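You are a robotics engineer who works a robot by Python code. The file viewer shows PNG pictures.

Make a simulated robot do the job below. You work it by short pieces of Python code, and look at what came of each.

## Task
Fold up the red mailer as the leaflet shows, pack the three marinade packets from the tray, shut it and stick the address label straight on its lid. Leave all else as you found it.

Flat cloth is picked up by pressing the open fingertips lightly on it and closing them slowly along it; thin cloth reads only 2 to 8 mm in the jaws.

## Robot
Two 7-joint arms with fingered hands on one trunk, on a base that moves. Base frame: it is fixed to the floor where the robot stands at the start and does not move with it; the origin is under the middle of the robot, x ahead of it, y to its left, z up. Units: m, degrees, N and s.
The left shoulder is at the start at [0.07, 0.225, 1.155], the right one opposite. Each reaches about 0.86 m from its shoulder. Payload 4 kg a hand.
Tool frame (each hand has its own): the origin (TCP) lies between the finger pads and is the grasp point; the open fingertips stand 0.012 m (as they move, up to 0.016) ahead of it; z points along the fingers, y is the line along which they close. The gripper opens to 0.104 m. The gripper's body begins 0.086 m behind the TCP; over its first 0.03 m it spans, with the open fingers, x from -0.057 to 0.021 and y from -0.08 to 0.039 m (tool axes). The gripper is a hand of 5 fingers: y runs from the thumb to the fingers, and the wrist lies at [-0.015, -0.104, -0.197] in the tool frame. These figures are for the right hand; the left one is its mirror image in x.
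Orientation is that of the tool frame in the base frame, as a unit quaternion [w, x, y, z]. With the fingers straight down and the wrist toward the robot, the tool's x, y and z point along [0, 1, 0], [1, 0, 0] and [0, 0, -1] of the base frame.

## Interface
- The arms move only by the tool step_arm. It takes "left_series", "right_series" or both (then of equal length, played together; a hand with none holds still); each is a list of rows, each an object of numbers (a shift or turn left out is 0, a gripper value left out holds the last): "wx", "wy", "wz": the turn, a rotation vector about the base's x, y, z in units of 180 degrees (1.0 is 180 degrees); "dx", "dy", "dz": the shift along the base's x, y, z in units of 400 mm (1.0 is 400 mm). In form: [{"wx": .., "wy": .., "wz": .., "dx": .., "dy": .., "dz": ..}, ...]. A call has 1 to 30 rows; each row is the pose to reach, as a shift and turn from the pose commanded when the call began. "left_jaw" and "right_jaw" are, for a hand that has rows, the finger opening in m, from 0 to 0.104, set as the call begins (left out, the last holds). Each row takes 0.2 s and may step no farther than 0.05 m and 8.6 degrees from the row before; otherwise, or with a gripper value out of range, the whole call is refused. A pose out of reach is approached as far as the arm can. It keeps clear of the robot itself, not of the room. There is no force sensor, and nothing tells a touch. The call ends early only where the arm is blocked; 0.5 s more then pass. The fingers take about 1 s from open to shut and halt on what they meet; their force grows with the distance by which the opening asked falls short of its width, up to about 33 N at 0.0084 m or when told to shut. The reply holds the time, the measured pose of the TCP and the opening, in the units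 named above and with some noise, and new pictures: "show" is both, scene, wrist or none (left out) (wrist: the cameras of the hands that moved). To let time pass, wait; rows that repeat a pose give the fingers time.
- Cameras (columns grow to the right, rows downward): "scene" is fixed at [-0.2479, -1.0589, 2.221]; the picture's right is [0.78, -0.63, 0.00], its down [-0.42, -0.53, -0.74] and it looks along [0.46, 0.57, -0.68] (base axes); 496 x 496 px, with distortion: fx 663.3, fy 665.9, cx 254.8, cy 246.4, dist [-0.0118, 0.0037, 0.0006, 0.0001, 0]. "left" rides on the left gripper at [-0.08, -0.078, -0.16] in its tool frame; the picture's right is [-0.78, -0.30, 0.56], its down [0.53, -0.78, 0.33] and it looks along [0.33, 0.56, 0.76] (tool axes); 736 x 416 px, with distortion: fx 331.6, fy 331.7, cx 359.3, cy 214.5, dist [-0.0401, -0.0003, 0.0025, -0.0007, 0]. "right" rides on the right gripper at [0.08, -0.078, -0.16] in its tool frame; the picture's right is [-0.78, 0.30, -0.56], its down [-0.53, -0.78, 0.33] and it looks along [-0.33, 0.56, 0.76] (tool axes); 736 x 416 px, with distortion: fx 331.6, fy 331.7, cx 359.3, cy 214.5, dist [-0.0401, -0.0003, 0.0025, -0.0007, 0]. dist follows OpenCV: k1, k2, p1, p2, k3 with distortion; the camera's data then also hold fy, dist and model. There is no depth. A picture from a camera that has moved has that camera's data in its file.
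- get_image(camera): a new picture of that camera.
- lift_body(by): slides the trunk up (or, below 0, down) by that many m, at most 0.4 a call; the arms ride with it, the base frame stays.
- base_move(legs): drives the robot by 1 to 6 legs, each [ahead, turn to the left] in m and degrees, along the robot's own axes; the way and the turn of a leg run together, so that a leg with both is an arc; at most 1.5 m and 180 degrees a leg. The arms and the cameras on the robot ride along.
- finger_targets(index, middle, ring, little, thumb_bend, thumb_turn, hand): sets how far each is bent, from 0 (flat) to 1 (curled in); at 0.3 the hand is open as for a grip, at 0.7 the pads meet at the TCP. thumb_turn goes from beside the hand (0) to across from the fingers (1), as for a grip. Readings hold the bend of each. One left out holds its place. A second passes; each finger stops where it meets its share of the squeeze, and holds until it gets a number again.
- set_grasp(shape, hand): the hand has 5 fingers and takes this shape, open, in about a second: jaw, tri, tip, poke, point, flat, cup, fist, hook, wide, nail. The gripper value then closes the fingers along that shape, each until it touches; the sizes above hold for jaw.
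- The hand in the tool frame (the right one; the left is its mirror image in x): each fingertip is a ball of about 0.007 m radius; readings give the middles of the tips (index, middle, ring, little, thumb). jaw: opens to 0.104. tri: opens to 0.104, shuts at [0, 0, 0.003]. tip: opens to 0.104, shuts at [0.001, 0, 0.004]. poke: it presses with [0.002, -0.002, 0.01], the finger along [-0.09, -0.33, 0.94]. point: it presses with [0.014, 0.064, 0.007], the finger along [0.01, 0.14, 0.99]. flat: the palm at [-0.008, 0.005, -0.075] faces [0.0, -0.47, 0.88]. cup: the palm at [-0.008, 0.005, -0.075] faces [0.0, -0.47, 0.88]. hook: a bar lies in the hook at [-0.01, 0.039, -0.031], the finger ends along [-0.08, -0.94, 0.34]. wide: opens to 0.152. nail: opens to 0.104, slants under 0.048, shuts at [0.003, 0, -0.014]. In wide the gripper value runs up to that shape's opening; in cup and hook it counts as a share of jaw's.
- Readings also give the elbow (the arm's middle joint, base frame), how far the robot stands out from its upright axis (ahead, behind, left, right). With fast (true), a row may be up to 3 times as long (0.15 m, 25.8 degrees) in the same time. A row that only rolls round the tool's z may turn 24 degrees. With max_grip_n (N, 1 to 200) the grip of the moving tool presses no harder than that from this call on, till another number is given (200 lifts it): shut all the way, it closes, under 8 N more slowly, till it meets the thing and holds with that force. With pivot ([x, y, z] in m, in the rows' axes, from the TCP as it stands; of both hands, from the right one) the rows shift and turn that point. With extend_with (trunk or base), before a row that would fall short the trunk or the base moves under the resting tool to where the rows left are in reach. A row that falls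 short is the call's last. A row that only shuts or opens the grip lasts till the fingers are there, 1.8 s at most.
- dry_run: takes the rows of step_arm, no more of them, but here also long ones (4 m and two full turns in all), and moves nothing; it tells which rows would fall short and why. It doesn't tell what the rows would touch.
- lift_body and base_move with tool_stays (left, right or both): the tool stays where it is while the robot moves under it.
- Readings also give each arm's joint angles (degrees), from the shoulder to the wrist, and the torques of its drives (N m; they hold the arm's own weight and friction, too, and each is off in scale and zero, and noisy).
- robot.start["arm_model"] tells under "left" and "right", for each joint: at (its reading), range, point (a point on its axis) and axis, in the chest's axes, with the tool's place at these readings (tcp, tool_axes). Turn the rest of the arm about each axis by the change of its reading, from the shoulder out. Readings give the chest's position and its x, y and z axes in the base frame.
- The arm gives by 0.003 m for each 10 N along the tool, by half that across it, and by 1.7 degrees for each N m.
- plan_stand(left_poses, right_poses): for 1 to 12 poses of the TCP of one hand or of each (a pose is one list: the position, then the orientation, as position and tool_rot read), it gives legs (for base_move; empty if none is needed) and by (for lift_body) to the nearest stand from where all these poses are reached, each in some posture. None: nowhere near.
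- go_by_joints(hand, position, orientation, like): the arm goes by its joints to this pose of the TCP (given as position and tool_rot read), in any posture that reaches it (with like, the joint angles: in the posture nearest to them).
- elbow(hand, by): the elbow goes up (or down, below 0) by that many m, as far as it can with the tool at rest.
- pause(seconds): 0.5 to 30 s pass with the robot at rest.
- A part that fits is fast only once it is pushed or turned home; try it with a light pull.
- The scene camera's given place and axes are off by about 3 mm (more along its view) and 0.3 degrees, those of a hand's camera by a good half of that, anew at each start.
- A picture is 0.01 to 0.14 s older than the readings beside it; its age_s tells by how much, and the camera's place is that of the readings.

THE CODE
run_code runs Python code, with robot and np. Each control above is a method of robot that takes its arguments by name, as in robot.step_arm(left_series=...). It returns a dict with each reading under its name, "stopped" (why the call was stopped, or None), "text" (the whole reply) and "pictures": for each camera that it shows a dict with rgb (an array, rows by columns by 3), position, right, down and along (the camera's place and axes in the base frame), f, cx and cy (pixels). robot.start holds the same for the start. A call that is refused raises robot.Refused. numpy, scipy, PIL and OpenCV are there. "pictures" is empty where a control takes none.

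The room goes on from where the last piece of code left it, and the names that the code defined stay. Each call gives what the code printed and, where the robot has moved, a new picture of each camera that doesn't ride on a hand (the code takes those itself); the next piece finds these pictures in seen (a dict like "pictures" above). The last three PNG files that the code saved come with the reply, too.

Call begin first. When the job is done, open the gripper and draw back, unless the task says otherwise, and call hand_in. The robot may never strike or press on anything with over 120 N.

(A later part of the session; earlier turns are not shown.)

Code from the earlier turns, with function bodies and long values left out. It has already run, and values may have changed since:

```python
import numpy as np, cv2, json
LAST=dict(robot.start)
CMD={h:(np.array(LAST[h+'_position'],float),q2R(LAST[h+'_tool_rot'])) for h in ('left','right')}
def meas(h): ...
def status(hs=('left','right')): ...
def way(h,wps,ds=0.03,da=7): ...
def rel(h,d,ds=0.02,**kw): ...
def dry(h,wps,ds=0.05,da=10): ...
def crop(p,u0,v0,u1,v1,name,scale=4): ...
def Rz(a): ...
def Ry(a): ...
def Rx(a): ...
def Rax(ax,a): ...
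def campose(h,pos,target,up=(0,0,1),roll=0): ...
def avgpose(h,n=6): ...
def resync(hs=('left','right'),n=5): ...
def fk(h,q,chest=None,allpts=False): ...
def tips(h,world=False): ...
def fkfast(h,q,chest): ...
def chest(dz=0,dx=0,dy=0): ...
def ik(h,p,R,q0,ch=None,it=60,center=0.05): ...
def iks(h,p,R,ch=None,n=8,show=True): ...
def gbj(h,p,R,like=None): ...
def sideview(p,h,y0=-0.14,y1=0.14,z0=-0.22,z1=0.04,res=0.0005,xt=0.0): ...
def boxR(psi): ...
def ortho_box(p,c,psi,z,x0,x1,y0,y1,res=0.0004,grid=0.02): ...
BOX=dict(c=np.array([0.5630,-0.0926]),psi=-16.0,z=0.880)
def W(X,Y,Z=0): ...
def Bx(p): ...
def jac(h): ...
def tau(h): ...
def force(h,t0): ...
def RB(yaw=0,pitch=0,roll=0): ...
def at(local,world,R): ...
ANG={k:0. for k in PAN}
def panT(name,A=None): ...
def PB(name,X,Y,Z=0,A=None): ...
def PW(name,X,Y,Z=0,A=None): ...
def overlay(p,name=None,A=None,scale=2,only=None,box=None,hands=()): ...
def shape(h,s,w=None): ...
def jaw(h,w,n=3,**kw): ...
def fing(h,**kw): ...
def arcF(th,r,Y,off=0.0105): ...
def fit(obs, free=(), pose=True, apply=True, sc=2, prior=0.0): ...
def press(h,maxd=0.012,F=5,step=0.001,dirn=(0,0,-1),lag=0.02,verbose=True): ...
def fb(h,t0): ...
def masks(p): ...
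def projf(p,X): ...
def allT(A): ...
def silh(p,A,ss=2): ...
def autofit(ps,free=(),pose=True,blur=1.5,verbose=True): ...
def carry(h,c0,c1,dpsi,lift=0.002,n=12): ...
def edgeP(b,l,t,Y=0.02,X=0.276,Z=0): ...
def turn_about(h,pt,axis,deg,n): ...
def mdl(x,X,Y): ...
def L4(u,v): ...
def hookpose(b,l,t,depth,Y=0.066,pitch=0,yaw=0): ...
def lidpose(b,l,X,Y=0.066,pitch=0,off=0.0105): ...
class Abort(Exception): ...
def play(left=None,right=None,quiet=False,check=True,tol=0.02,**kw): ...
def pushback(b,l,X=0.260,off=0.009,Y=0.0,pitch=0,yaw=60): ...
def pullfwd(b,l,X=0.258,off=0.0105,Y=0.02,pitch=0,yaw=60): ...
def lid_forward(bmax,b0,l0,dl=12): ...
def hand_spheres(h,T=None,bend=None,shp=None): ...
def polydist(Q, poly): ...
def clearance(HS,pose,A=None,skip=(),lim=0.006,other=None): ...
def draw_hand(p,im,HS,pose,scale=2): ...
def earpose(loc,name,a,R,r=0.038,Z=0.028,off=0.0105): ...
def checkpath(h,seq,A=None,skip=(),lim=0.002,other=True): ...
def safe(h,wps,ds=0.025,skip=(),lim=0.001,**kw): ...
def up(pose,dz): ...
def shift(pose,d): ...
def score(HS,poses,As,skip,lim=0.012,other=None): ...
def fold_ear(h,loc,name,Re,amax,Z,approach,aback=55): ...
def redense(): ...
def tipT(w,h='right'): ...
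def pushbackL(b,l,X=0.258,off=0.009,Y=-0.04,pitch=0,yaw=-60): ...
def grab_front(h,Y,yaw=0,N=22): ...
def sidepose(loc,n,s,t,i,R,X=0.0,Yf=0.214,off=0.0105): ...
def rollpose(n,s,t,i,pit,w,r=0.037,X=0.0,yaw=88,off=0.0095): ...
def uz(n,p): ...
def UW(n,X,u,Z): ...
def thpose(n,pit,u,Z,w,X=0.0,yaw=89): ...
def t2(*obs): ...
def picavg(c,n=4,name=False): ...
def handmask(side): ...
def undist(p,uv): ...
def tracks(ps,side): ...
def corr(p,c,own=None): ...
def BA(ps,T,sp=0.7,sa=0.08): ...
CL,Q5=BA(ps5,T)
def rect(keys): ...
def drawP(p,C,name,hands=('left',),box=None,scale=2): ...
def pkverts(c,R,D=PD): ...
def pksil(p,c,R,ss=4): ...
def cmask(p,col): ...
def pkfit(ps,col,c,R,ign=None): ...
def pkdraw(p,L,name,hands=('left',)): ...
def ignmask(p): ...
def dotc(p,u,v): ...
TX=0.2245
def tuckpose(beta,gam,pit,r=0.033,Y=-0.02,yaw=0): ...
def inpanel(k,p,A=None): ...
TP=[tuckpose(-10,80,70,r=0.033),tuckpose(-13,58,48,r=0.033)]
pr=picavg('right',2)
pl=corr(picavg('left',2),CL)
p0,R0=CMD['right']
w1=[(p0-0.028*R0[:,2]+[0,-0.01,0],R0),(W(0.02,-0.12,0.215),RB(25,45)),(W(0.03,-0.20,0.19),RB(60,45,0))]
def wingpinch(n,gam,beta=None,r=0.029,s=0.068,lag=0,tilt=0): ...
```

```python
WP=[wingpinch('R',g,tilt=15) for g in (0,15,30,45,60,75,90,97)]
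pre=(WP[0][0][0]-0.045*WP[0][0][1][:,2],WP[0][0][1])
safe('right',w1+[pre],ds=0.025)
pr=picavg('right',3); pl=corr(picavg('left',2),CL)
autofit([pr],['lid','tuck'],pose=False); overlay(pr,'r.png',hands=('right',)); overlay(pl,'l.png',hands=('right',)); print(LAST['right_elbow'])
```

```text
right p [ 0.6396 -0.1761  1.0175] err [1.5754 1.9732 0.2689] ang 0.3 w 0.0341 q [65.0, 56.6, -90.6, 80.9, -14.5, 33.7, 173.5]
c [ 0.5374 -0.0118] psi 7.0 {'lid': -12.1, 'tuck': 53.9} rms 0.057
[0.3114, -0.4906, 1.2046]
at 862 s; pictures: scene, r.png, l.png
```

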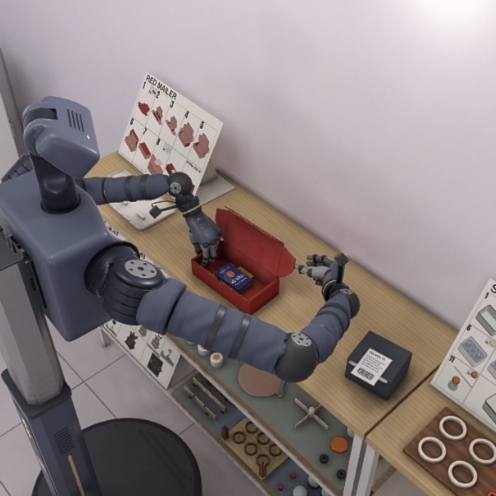

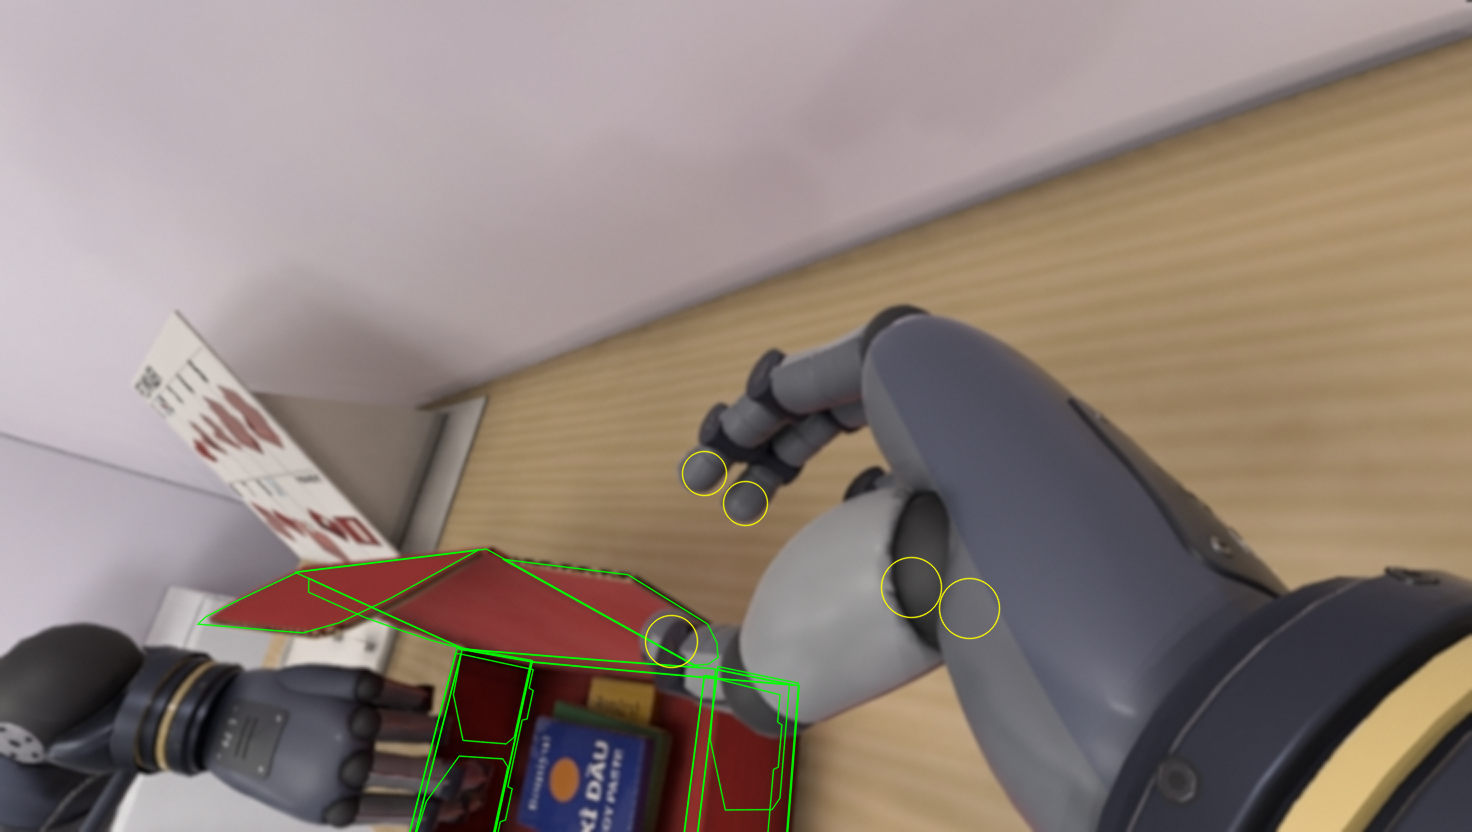

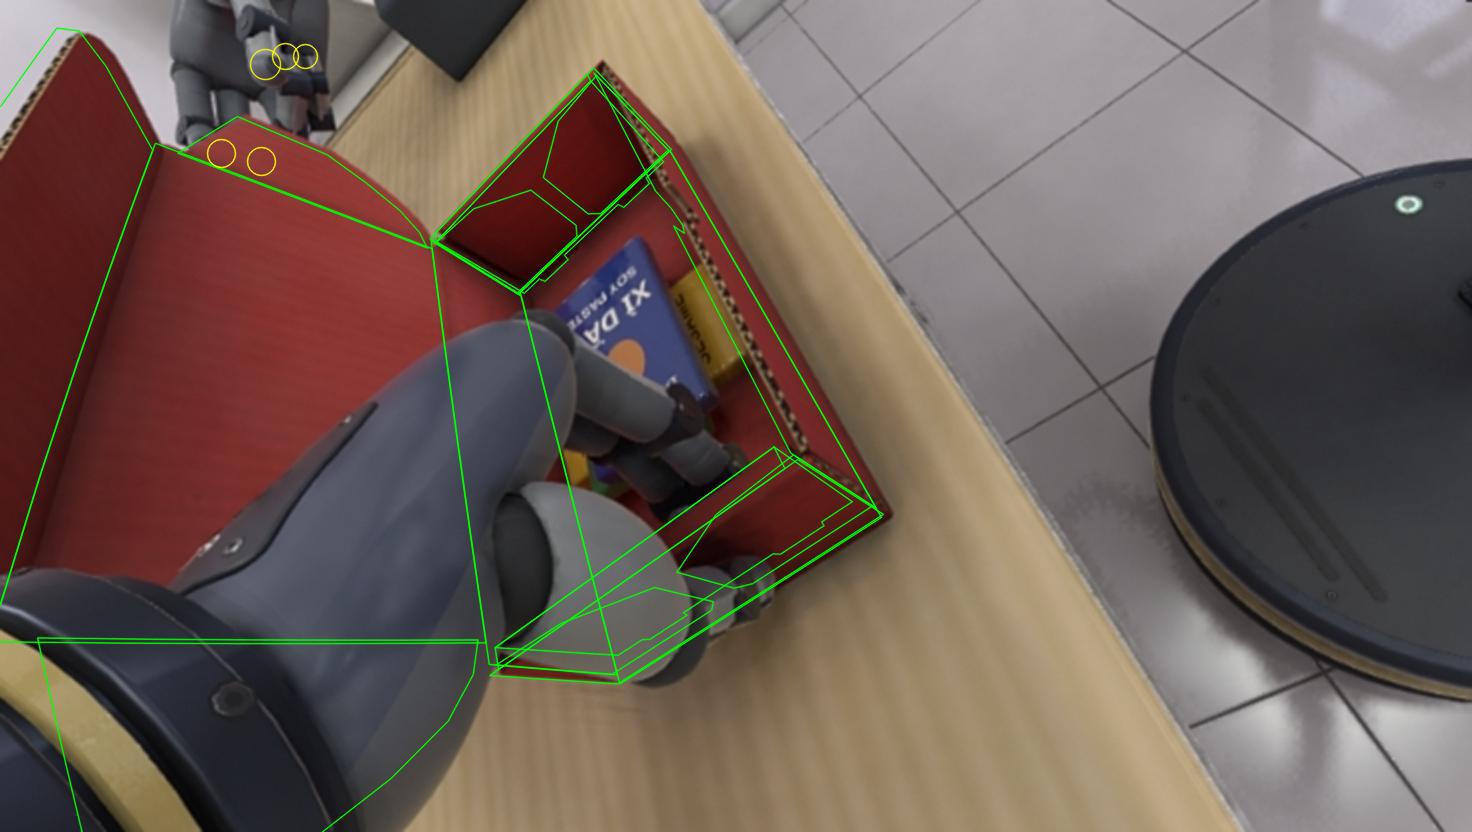

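```python
ANG.update(lid=-13,tuck=57)
WP=[wingpinch('R',g,tilt=15) for g in (0,15,30,45,60,75,90,97)]
safe('right',[WP[0][0]],ds=0.015)
jaw('right',0.0,n=3,max_grip_n=25)
play(right=way('right',[t[0] for t in WP[1:5]],0.006,4))
pl=corr(picavg('left',2),CL); overlay(pl,'l0.png',A=WP[4][1],hands=('right',))
play(right=way('right',[t[0] for t in WP[5:]],0.006,4))
pl=corr(picavg('left',2),CL); overlay(pl,'l1.png',A=WP[-1][1],hands=('right',))
pr=picavg('right',2); overlay(pr,'r.png',A=WP[-1][1],hands=('right',)); status()
```

```text
right p [ 0.6278 -0.1341  1.0093] err [1.0714 1.5718 2.5112] ang 0.5 w 0.0341 q [66.4, 54.6, -95.8, 85.9, -6.1, 25.8, 164.4]
right p [ 0.5974 -0.1261  1.014 ] err [-0.2822 -2.0361  0.8846] ang 0.4 w 0.0002 q [29.9, 43.5, -62.4, 125.1, -15.5, -75.1, 153.6]
right p [ 0.5903 -0.1066  1.0153] err [-0.4608 -1.5404  1.1369] ang 0.5 w 0.0002 q [24.2, 9.8, -57.5, 108.0, -47.1, -111.4, 145.8]
left p [0.5035 0.0951 0.9165] err [-1.8604 -0.4799  5.    ] ang 0.3 w 0.0049 q [32.2, 37.0, -46.0, 105.1, 72.3, -71.6, -41.3]
right p [ 0.5903 -0.1066  1.0153] err [-0.4608 -1.5404  1.1369] ang 0.5 w 0.0002 q [24.2, 9.8, -57.5, 108.0, -47.1, -111.4, 145.8]
at 872 s; pictures: scene, l0.png, l1.png, r.png
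```

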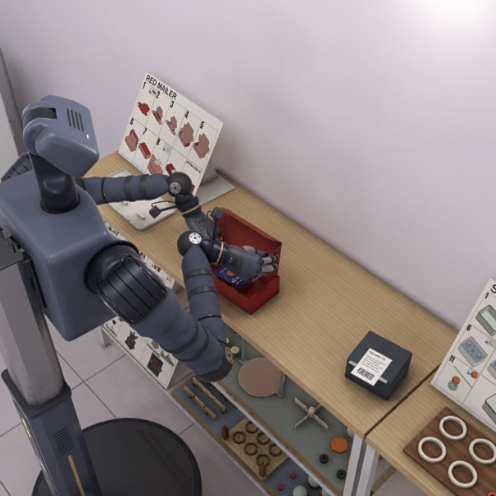

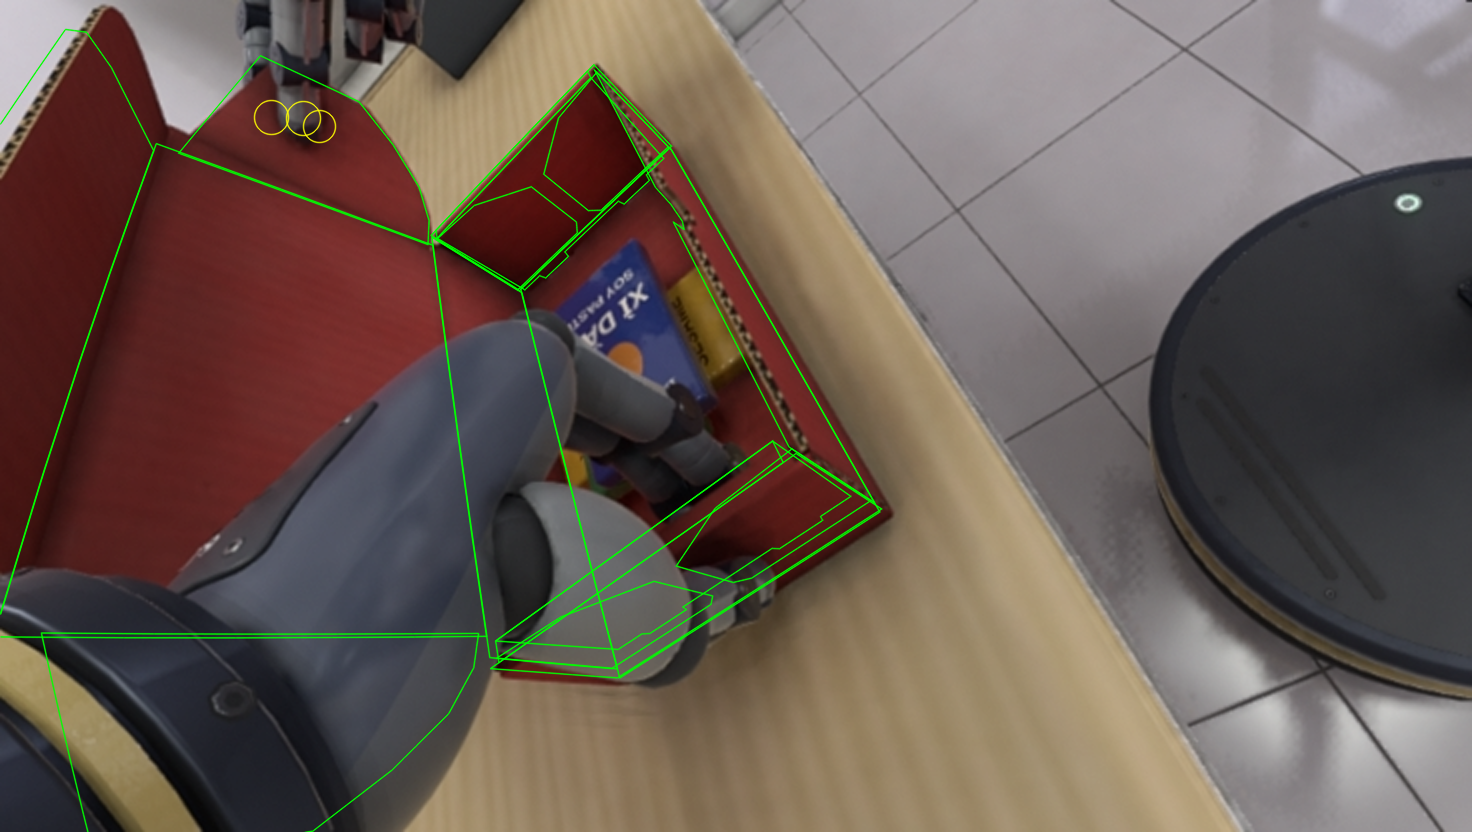

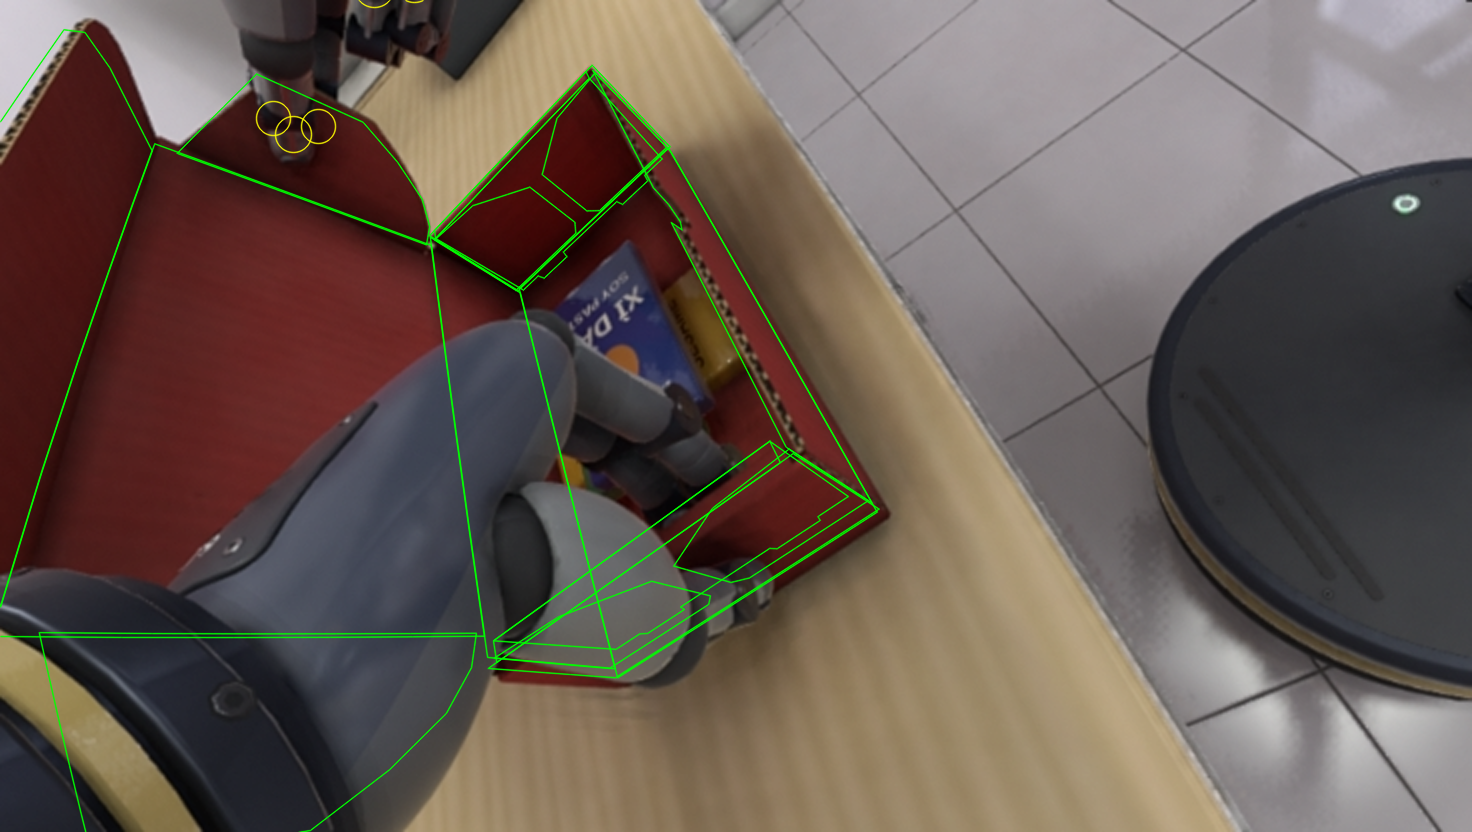

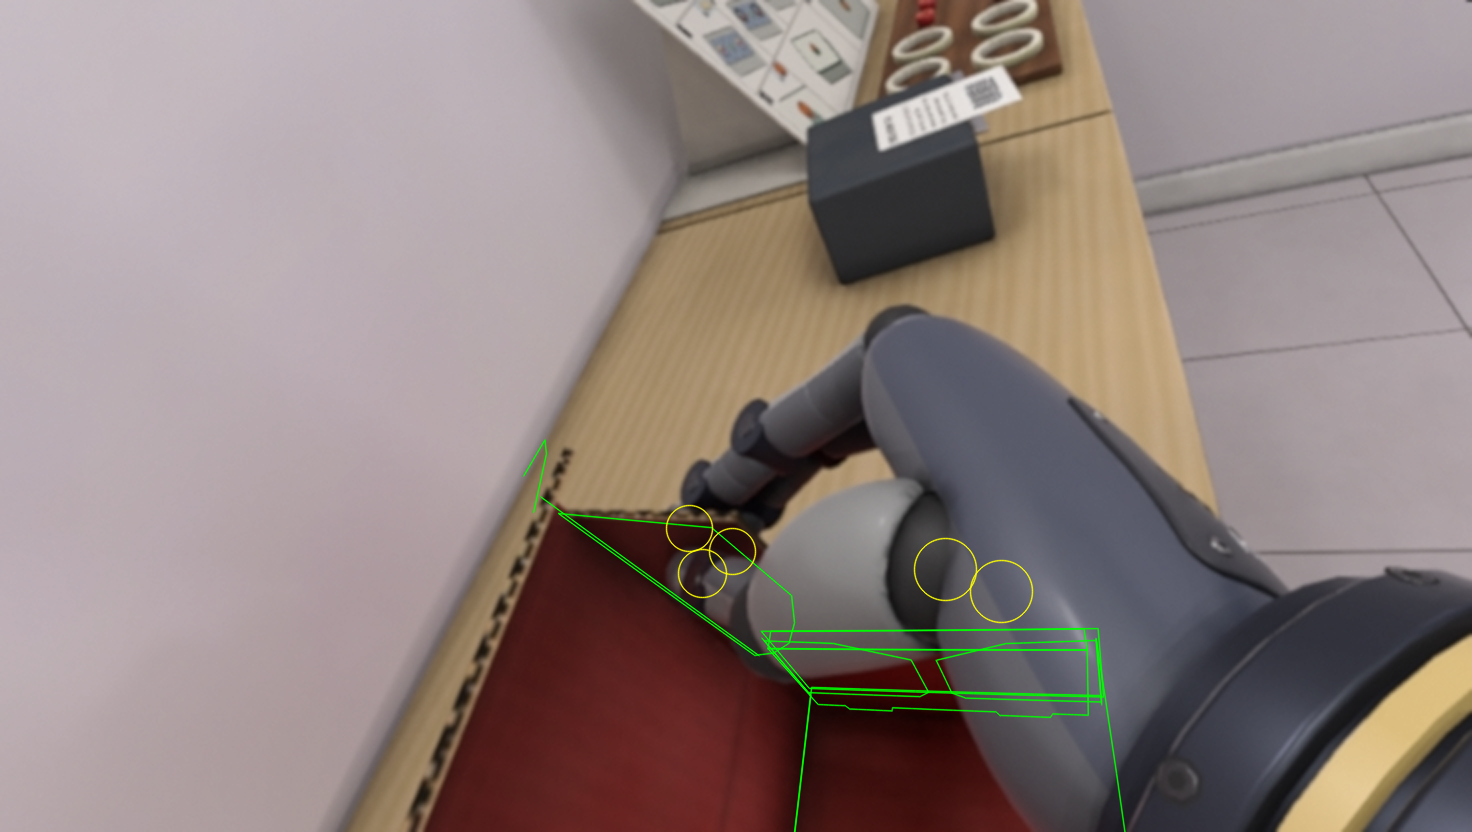

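```python
back=[wingpinch('R',g,tilt=15)[0] for g in (80,68,56)]
play(right=way('right',back,0.008,5),quiet=True)
jaw('right',0.035,n=3,max_grip_n=200)
ANG['wingR']=54
p0,R0=CMD['right']
safe('right',[(p0-0.035*R0[:,2],R0)],ds=0.015)
wps=[(W(-0.01,-0.19,0.14),RB(70,20))]
print(dry('right',way('right',wps,0.02))[:300])
safe('right',wps,ds=0.02)
rel('left',[0,0,0.004],quiet=True)
jaw('left',0.036,n=3,max_grip_n=200)
pl=corr(picavg('left',2),CL); pr=picavg('right',3)
autofit([pr],['lid','tuck','wingR']); overlay(pr,'r.png',hands=('right',)); overlay(pl,'l.png',hands=('right',));
```

```text
right p [ 0.5762 -0.1475  1.027 ] err [-0.1453  0.1146 -0.968 ] ang 0.4 w 0.0347 q [11.6, 42.7, -40.1, 130.5, -11.4, -65.7, 137.9]
every row is in reach
right fingertips at the last pose, as now bent (base frame): [[0.548, -0.174, 1.028], [0.565, -0.179, 1.027], [0.57, -0.231, 1.072], [0.579, -0.236, 1.079], [0.546, -0.222, 1.012]]
right p [ 0.5507 -0.2006  1.0229] err [-0.0939  0.9851  0.4   ] ang 0.5 w 0.0347 q [74.6, 67.2, -92.1, 101.0, -42.7, 41.7, 105.3]
c [ 0.534  -0.0125] psi 6.5 {'lid': -9.9, 'tuck': 58.9, 'wingR': 54.0} rms 0.047
at 885 s; pictures: scene, r.png, l.png
```

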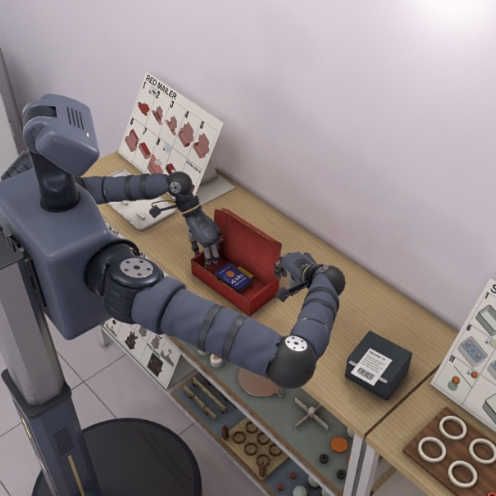

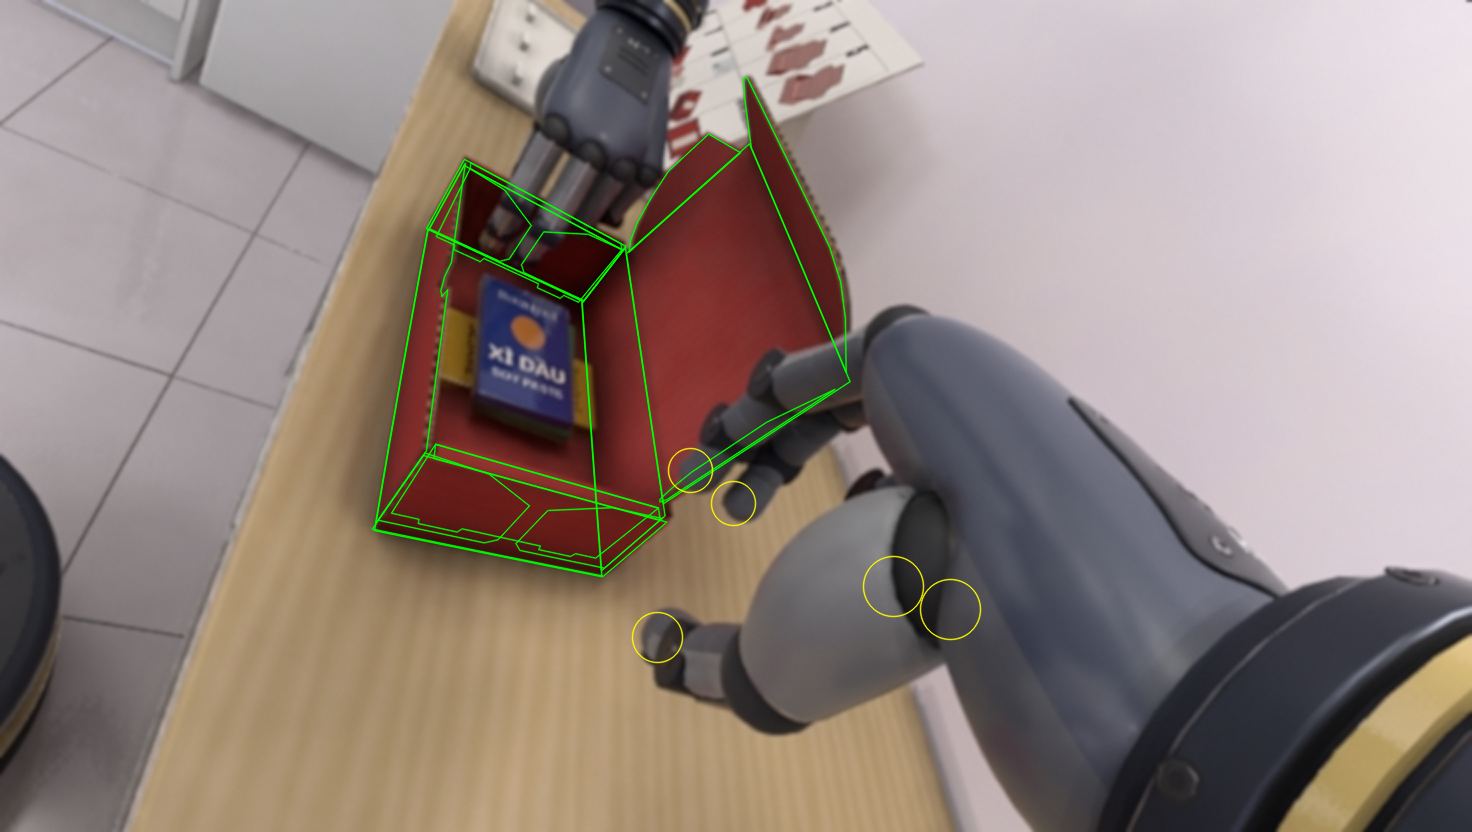

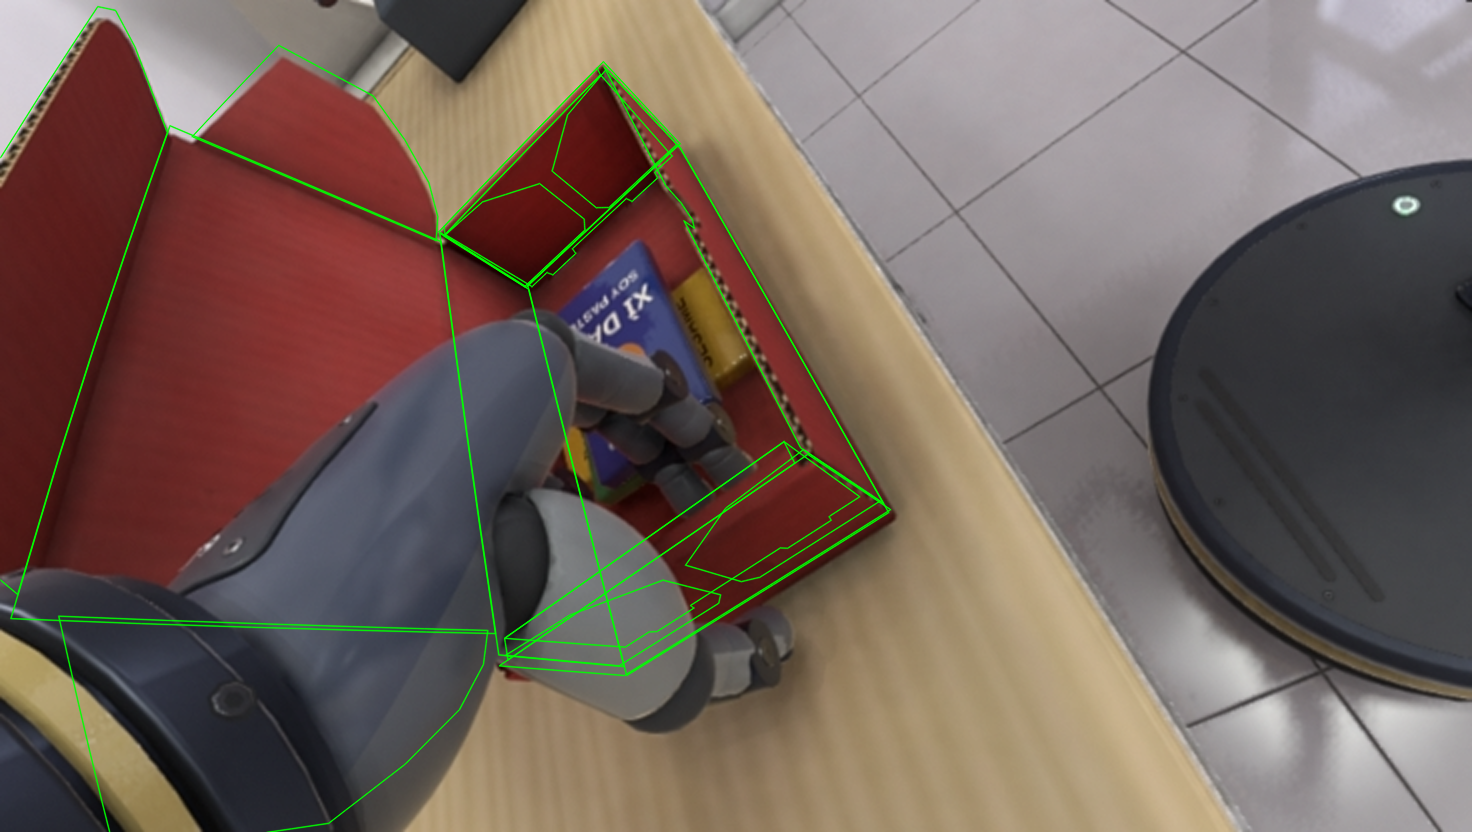

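```python
for X,ro in ((-0.03,0),(-0.03,10),(-0.03,-10),(-0.025,15),(-0.025,-15)):
    Rr=RB(90,0,ro); gr=W(X,-0.1095,0.034)
    print(X,ro,np.round(Rz(-BOX['psi'])@Rr[:,2],2),checkpath('right',way('right',[(gr-0.07*Rr[:,2],Rr),(gr,Rr)],0.006,3),lim=0.008,skip=[('*',k) for k in ('SR','IR','TR','eFR','eBR')]))
```

```text
-0.03 0 [ 0.  0. -1.] {('palm', 'wingR'): (7.5, 27)}
-0.03 10 [-0.17  0.   -0.98] {('little_m', 'wingR'): (-0.5, 10), ('ring_m', 'wingR'): (7.0, 7), ('ring_p', 'wingR'): (6.5, 7), ('little_p', 'wingR'): (-0.6, 8), ('little_d', 'wingR'): (0.4, 11), ('palm', 'tuck'): (-6.1, 14), ('little_p', 'tuck'): (-2.5, 13), ('palm', 'wingR'): (-11.0, 24)}
-0.03 -10 [ 0.17 -0.   -0.98] {('index_d', 'F'): (6.1, 24), ('index_m', 'F'): (5.7, 25)}
-0.025 15 [-0.26  0.   -0.97] {('little_m', 'wingR'): (-8.0, 11), ('ring_m', 'wingR'): (-0.8, 8), ('ring_p', 'wingR'): (-0.8, 7), ('little_p', 'wingR'): (-5.9, 8), ('ring_d', 'wingR'): (-1.0, 12), ('little_d', 'wingR'): (-7.5, 11), ('little_p', 'tuck'): (-8.7, 13), ('ring_p', 'tuck'): (0.8, 12), ('palm', 'tuck'): (-14.1, 14), ('palm', 'wingR'): (-19.0, 23), ('wrist', 'wingR'): (3.9, 26)}
-0.025 -15 [ 0.26 -0.   -0.97] {('index_m', 'F'): (7.9, 25)}
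at 885 s; pictures: none, as the robot has not moved
```

```python
safe('left',[(CMD['left'][0]+[0,0,0.065],None),(W(-0.02,0.19,0.12),RB(-75,15))],ds=0.025)
Rr=RB(90,0,-10); gr=W(-0.026,-0.1095,0.034)
safe('right',[(W(-0.04,-0.16,0.115),RB(85,5,-10)),(gr-0.07*Rr[:,2],Rr),(gr,Rr)],ds=0.02)
print(uz('R',meas('right')[0]))
jaw('right',0.0,n=3,max_grip_n=24); status(['right'])
press('right',maxd=0.005,F=5)
pl=corr(picavg('left',3),CL)
autofit([pl],['lid','tuck','wingR']); overlay(pl,'l.png',hands=('right',));
WP=[wingpinch('L',g,tilt=15) for g in (0,15,30,45,60,75,90,97)]
pre=(WP[0][0][0]-0.045*WP[0][0][1][:,2],WP[0][0][1])
print(np.round(WP[0][0][1],2))
print(checkpath('left',[pre]+[t[0] for t in WP],[WP[0][1]]+[t[1] for t in WP],skip=(('*','wingL'),),lim=0.012))
print(dry('left',way('left',[pre]+[t[0] for t in WP],0.05,12))[:600])
```

```text
left p [0.4914 0.1721 1.0042] err [-1.064  -1.8535  1.7   ] ang 0.1 w 0.0366 q [15.4, 56.9, -24.1, 120.1, 87.7, -56.1, -36.1]
right p [ 0.5218 -0.126   0.9173] err [ 1.1461 -1.7227  0.8   ] ang 0.4 w 0.0347 q [80.0, 49.7, -109.3, 105.3, -78.2, 33.2, 122.2]
[-0.0251  0.0017  0.0348]
right p [ 0.5222 -0.1261  0.9174] err [ 1.5461 -1.8227  0.9   ] ang 0.4 w 0.0031 q [80.0, 49.7, -109.3, 105.2, -78.1, 33.1, 122.2]
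press right [(2.5, 0.7), (5.3, 1.5)] tipsZ [0.0295 0.0335 0.1043 0.1109 0.0314]
c [ 0.5269 -0.0079] psi 9.5 {'lid': -10.3, 'tuck': 62.0, 'wingR': 48.9} rms 0.045
[[-0.21  0.97  0.11]
 [ 0.23  0.16 -0.96]
 [-0.95 -0.18 -0.25]]
{}
every row is in reach
left fingertips at the last pose, as now bent (base frame): [[0.546, 0.121, 1.02], [0.539, 0.12, 1.005], [0.491, 0.072, 1.015], [0.48, 0.068, 1.008], [0.557, 0.071, 1.012]]
at 894 s; pictures: scene, l.png
```

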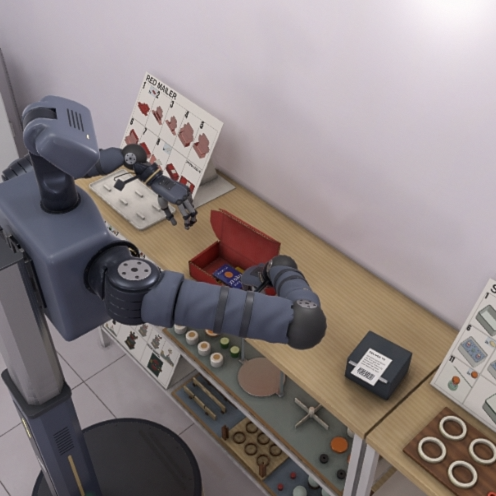

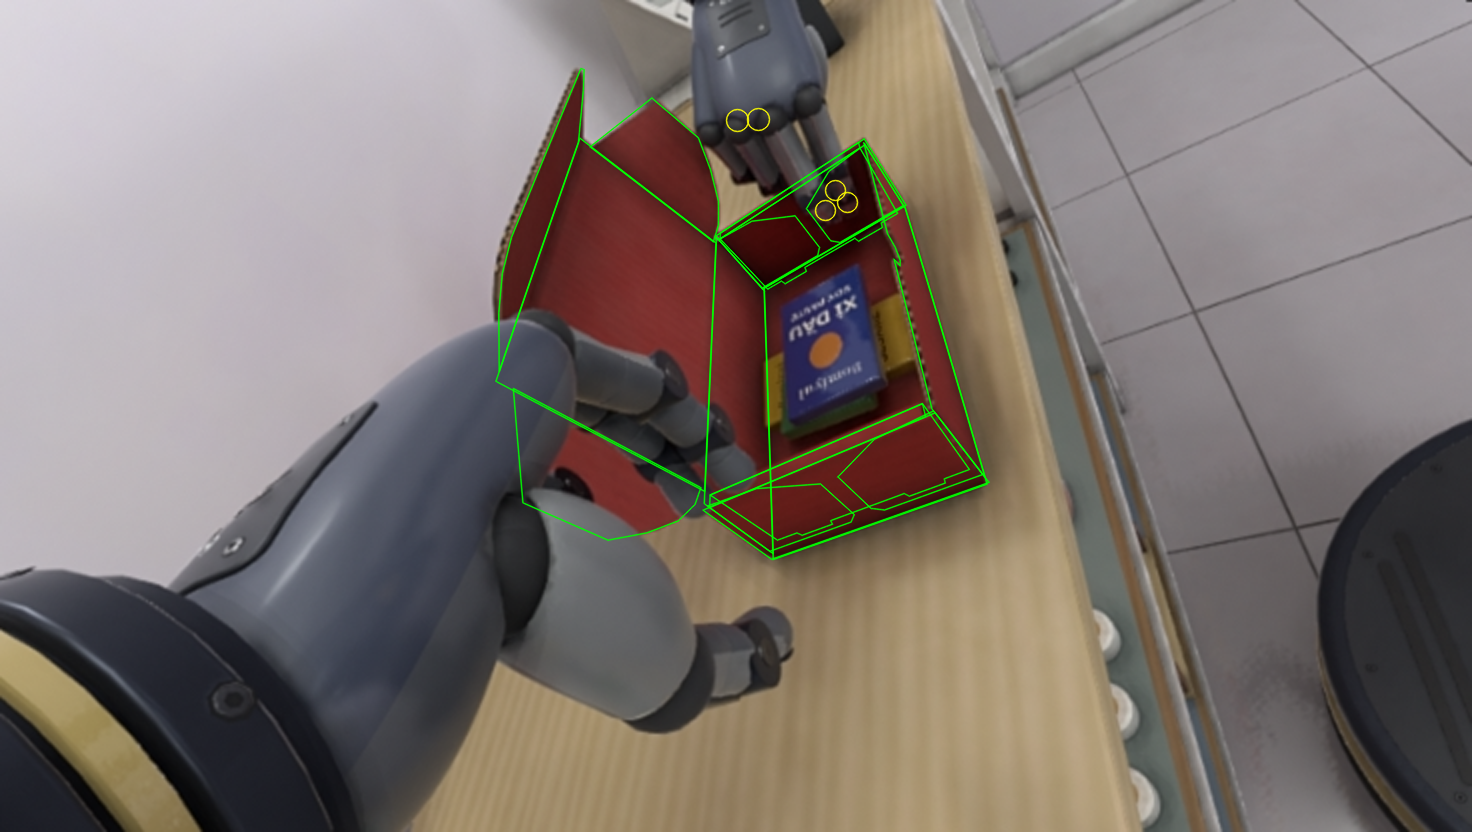

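```python
c0=W(0,0,0); c1=np.array([0.555,-0.005,BOX['z']])
rel('right',[0,0,0.002],quiet=True)
carry('right',c0,c1,-7.0,lift=0.001,n=8)
BOX['c']=c1[:2].copy(); BOX['psi']=3.0
press('right',maxd=0.005,F=5)
pl=corr(picavg('left',3),CL)
autofit([pl],['lid','tuck','wingR']); overlay(pl,'l.png',hands=('right',));
WP=[wingpinch('L',g,tilt=15) for g in (0,15,30,45,60,75,90,97)]
pre=(WP[0][0][0]-0.045*WP[0][0][1][:,2],WP[0][0][1])
print(checkpath('left',way('left',[pre],0.006,3),lim=0.012))
print(checkpath('left',[pre]+[t[0] for t in WP],[WP[0][1]]+[t[1] for t in WP],skip=(('*','wingL'),),lim=0.012))
print(dry('left',way('left',[pre]+[t[0] for t in WP],0.05,12))[:600])
```

```text
right p [ 0.5358 -0.1187  0.9166] err [1.1514 1.1028 1.1   ] ang 0.4 w 0.0036 q [81.1, 48.2, -110.8, 104.8, -84.2, 29.4, 133.9]
press right [(3.3, 0.9), (5.0, 1.8)] tipsZ [0.0282 0.0327 0.1031 0.1096 0.0312]
c [ 0.5525 -0.0041] psi 3.5 {'lid': -10.8, 'tuck': 62.6, 'wingR': 50.4} rms 0.035
{('index_d', 'wingL'): (8.5, 26)}
{}
every row is in reach
left fingertips at the last pose, as now bent (base frame): [[0.586, 0.122, 1.02], [0.579, 0.121, 1.005], [0.525, 0.079, 1.015], [0.515, 0.076, 1.008], [0.591, 0.072, 1.012]]
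at 898 s; pictures: scene, l.png
```

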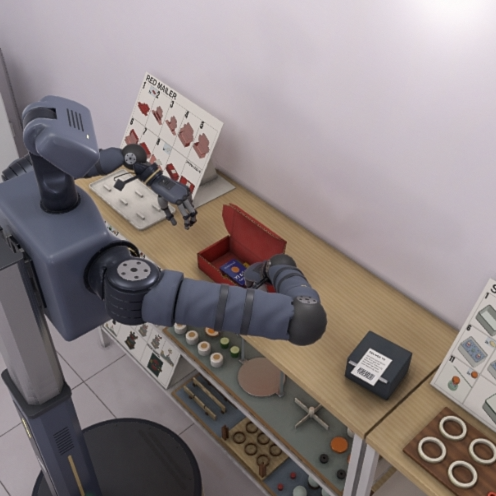

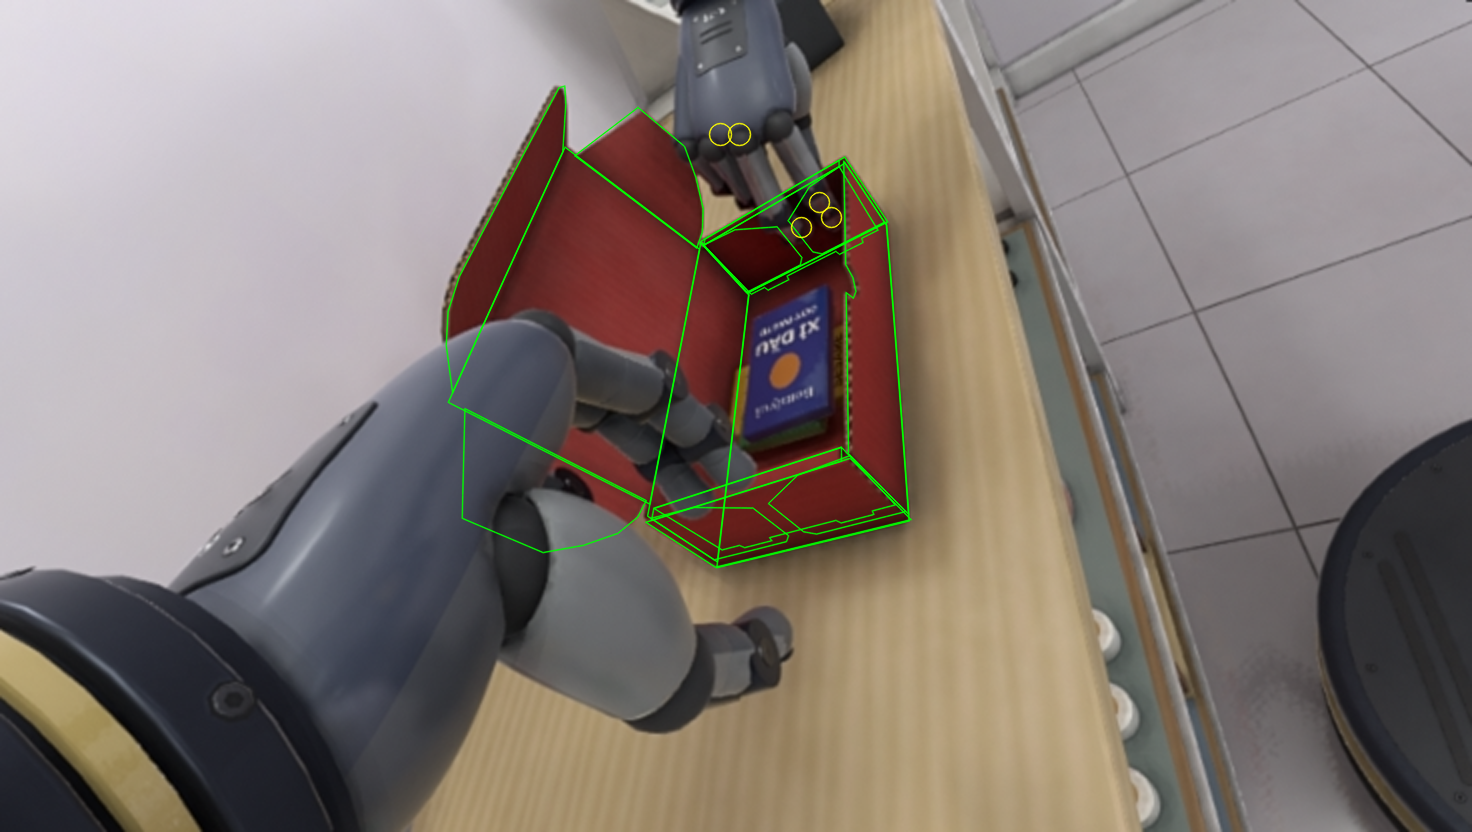

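```python
safe('left',[(W(0.02,0.205,0.135),None),pre],ds=0.02)
safe('left',[WP[0][0]],ds=0.015)
pl=corr(picavg('left',2),CL); overlay(pl,'l0.png',hands=('left',))
jaw('left',0.0,n=3,max_grip_n=25)
play(left=way('left',[t[0] for t in WP[1:]],0.006,4))
pl=corr(picavg('left',2),CL); overlay(pl,'l1.png',A=WP[-1][1],hands=('left',))
pr=picavg('right',2); overlay(pr,'r.png',A=WP[-1][1],hands=('left',)); status()
```

```text
left p [0.6125 0.176  1.0199] err [-1.962  -1.3825  1.0769] ang 0.2 w 0.0366 q [15.5, 46.5, -22.8, 96.8, 101.8, -36.7, 32.0]
left p [0.6123 0.1331 1.0086] err [-2.6645 -0.7644  1.2191] ang 0.2 w 0.0366 q [17.2, 43.1, -28.1, 98.2, 93.7, -32.5, 38.1]
left p [0.584  0.0962 1.0141] err [-0.9589 -0.9576  0.5998] ang 0.2 w 0.0028 q [22.2, 0.5, -54.7, 99.1, 121.8, 114.9, -31.9]
left p [0.584  0.0962 1.0141] err [-0.9589 -0.9576  0.5998] ang 0.2 w 0.0028 q [22.2, 0.5, -54.7, 99.1, 121.8, 114.9, -31.9]
right p [ 0.5354 -0.1183  0.9162] err [0.7514 1.5028 3.7   ] ang 0.5 w 0.0035 q [81.1, 48.0, -111.0, 104.8, -84.8, 29.2, 134.4]
at 913 s; pictures: scene, l0.png, l1.png, r.png
```

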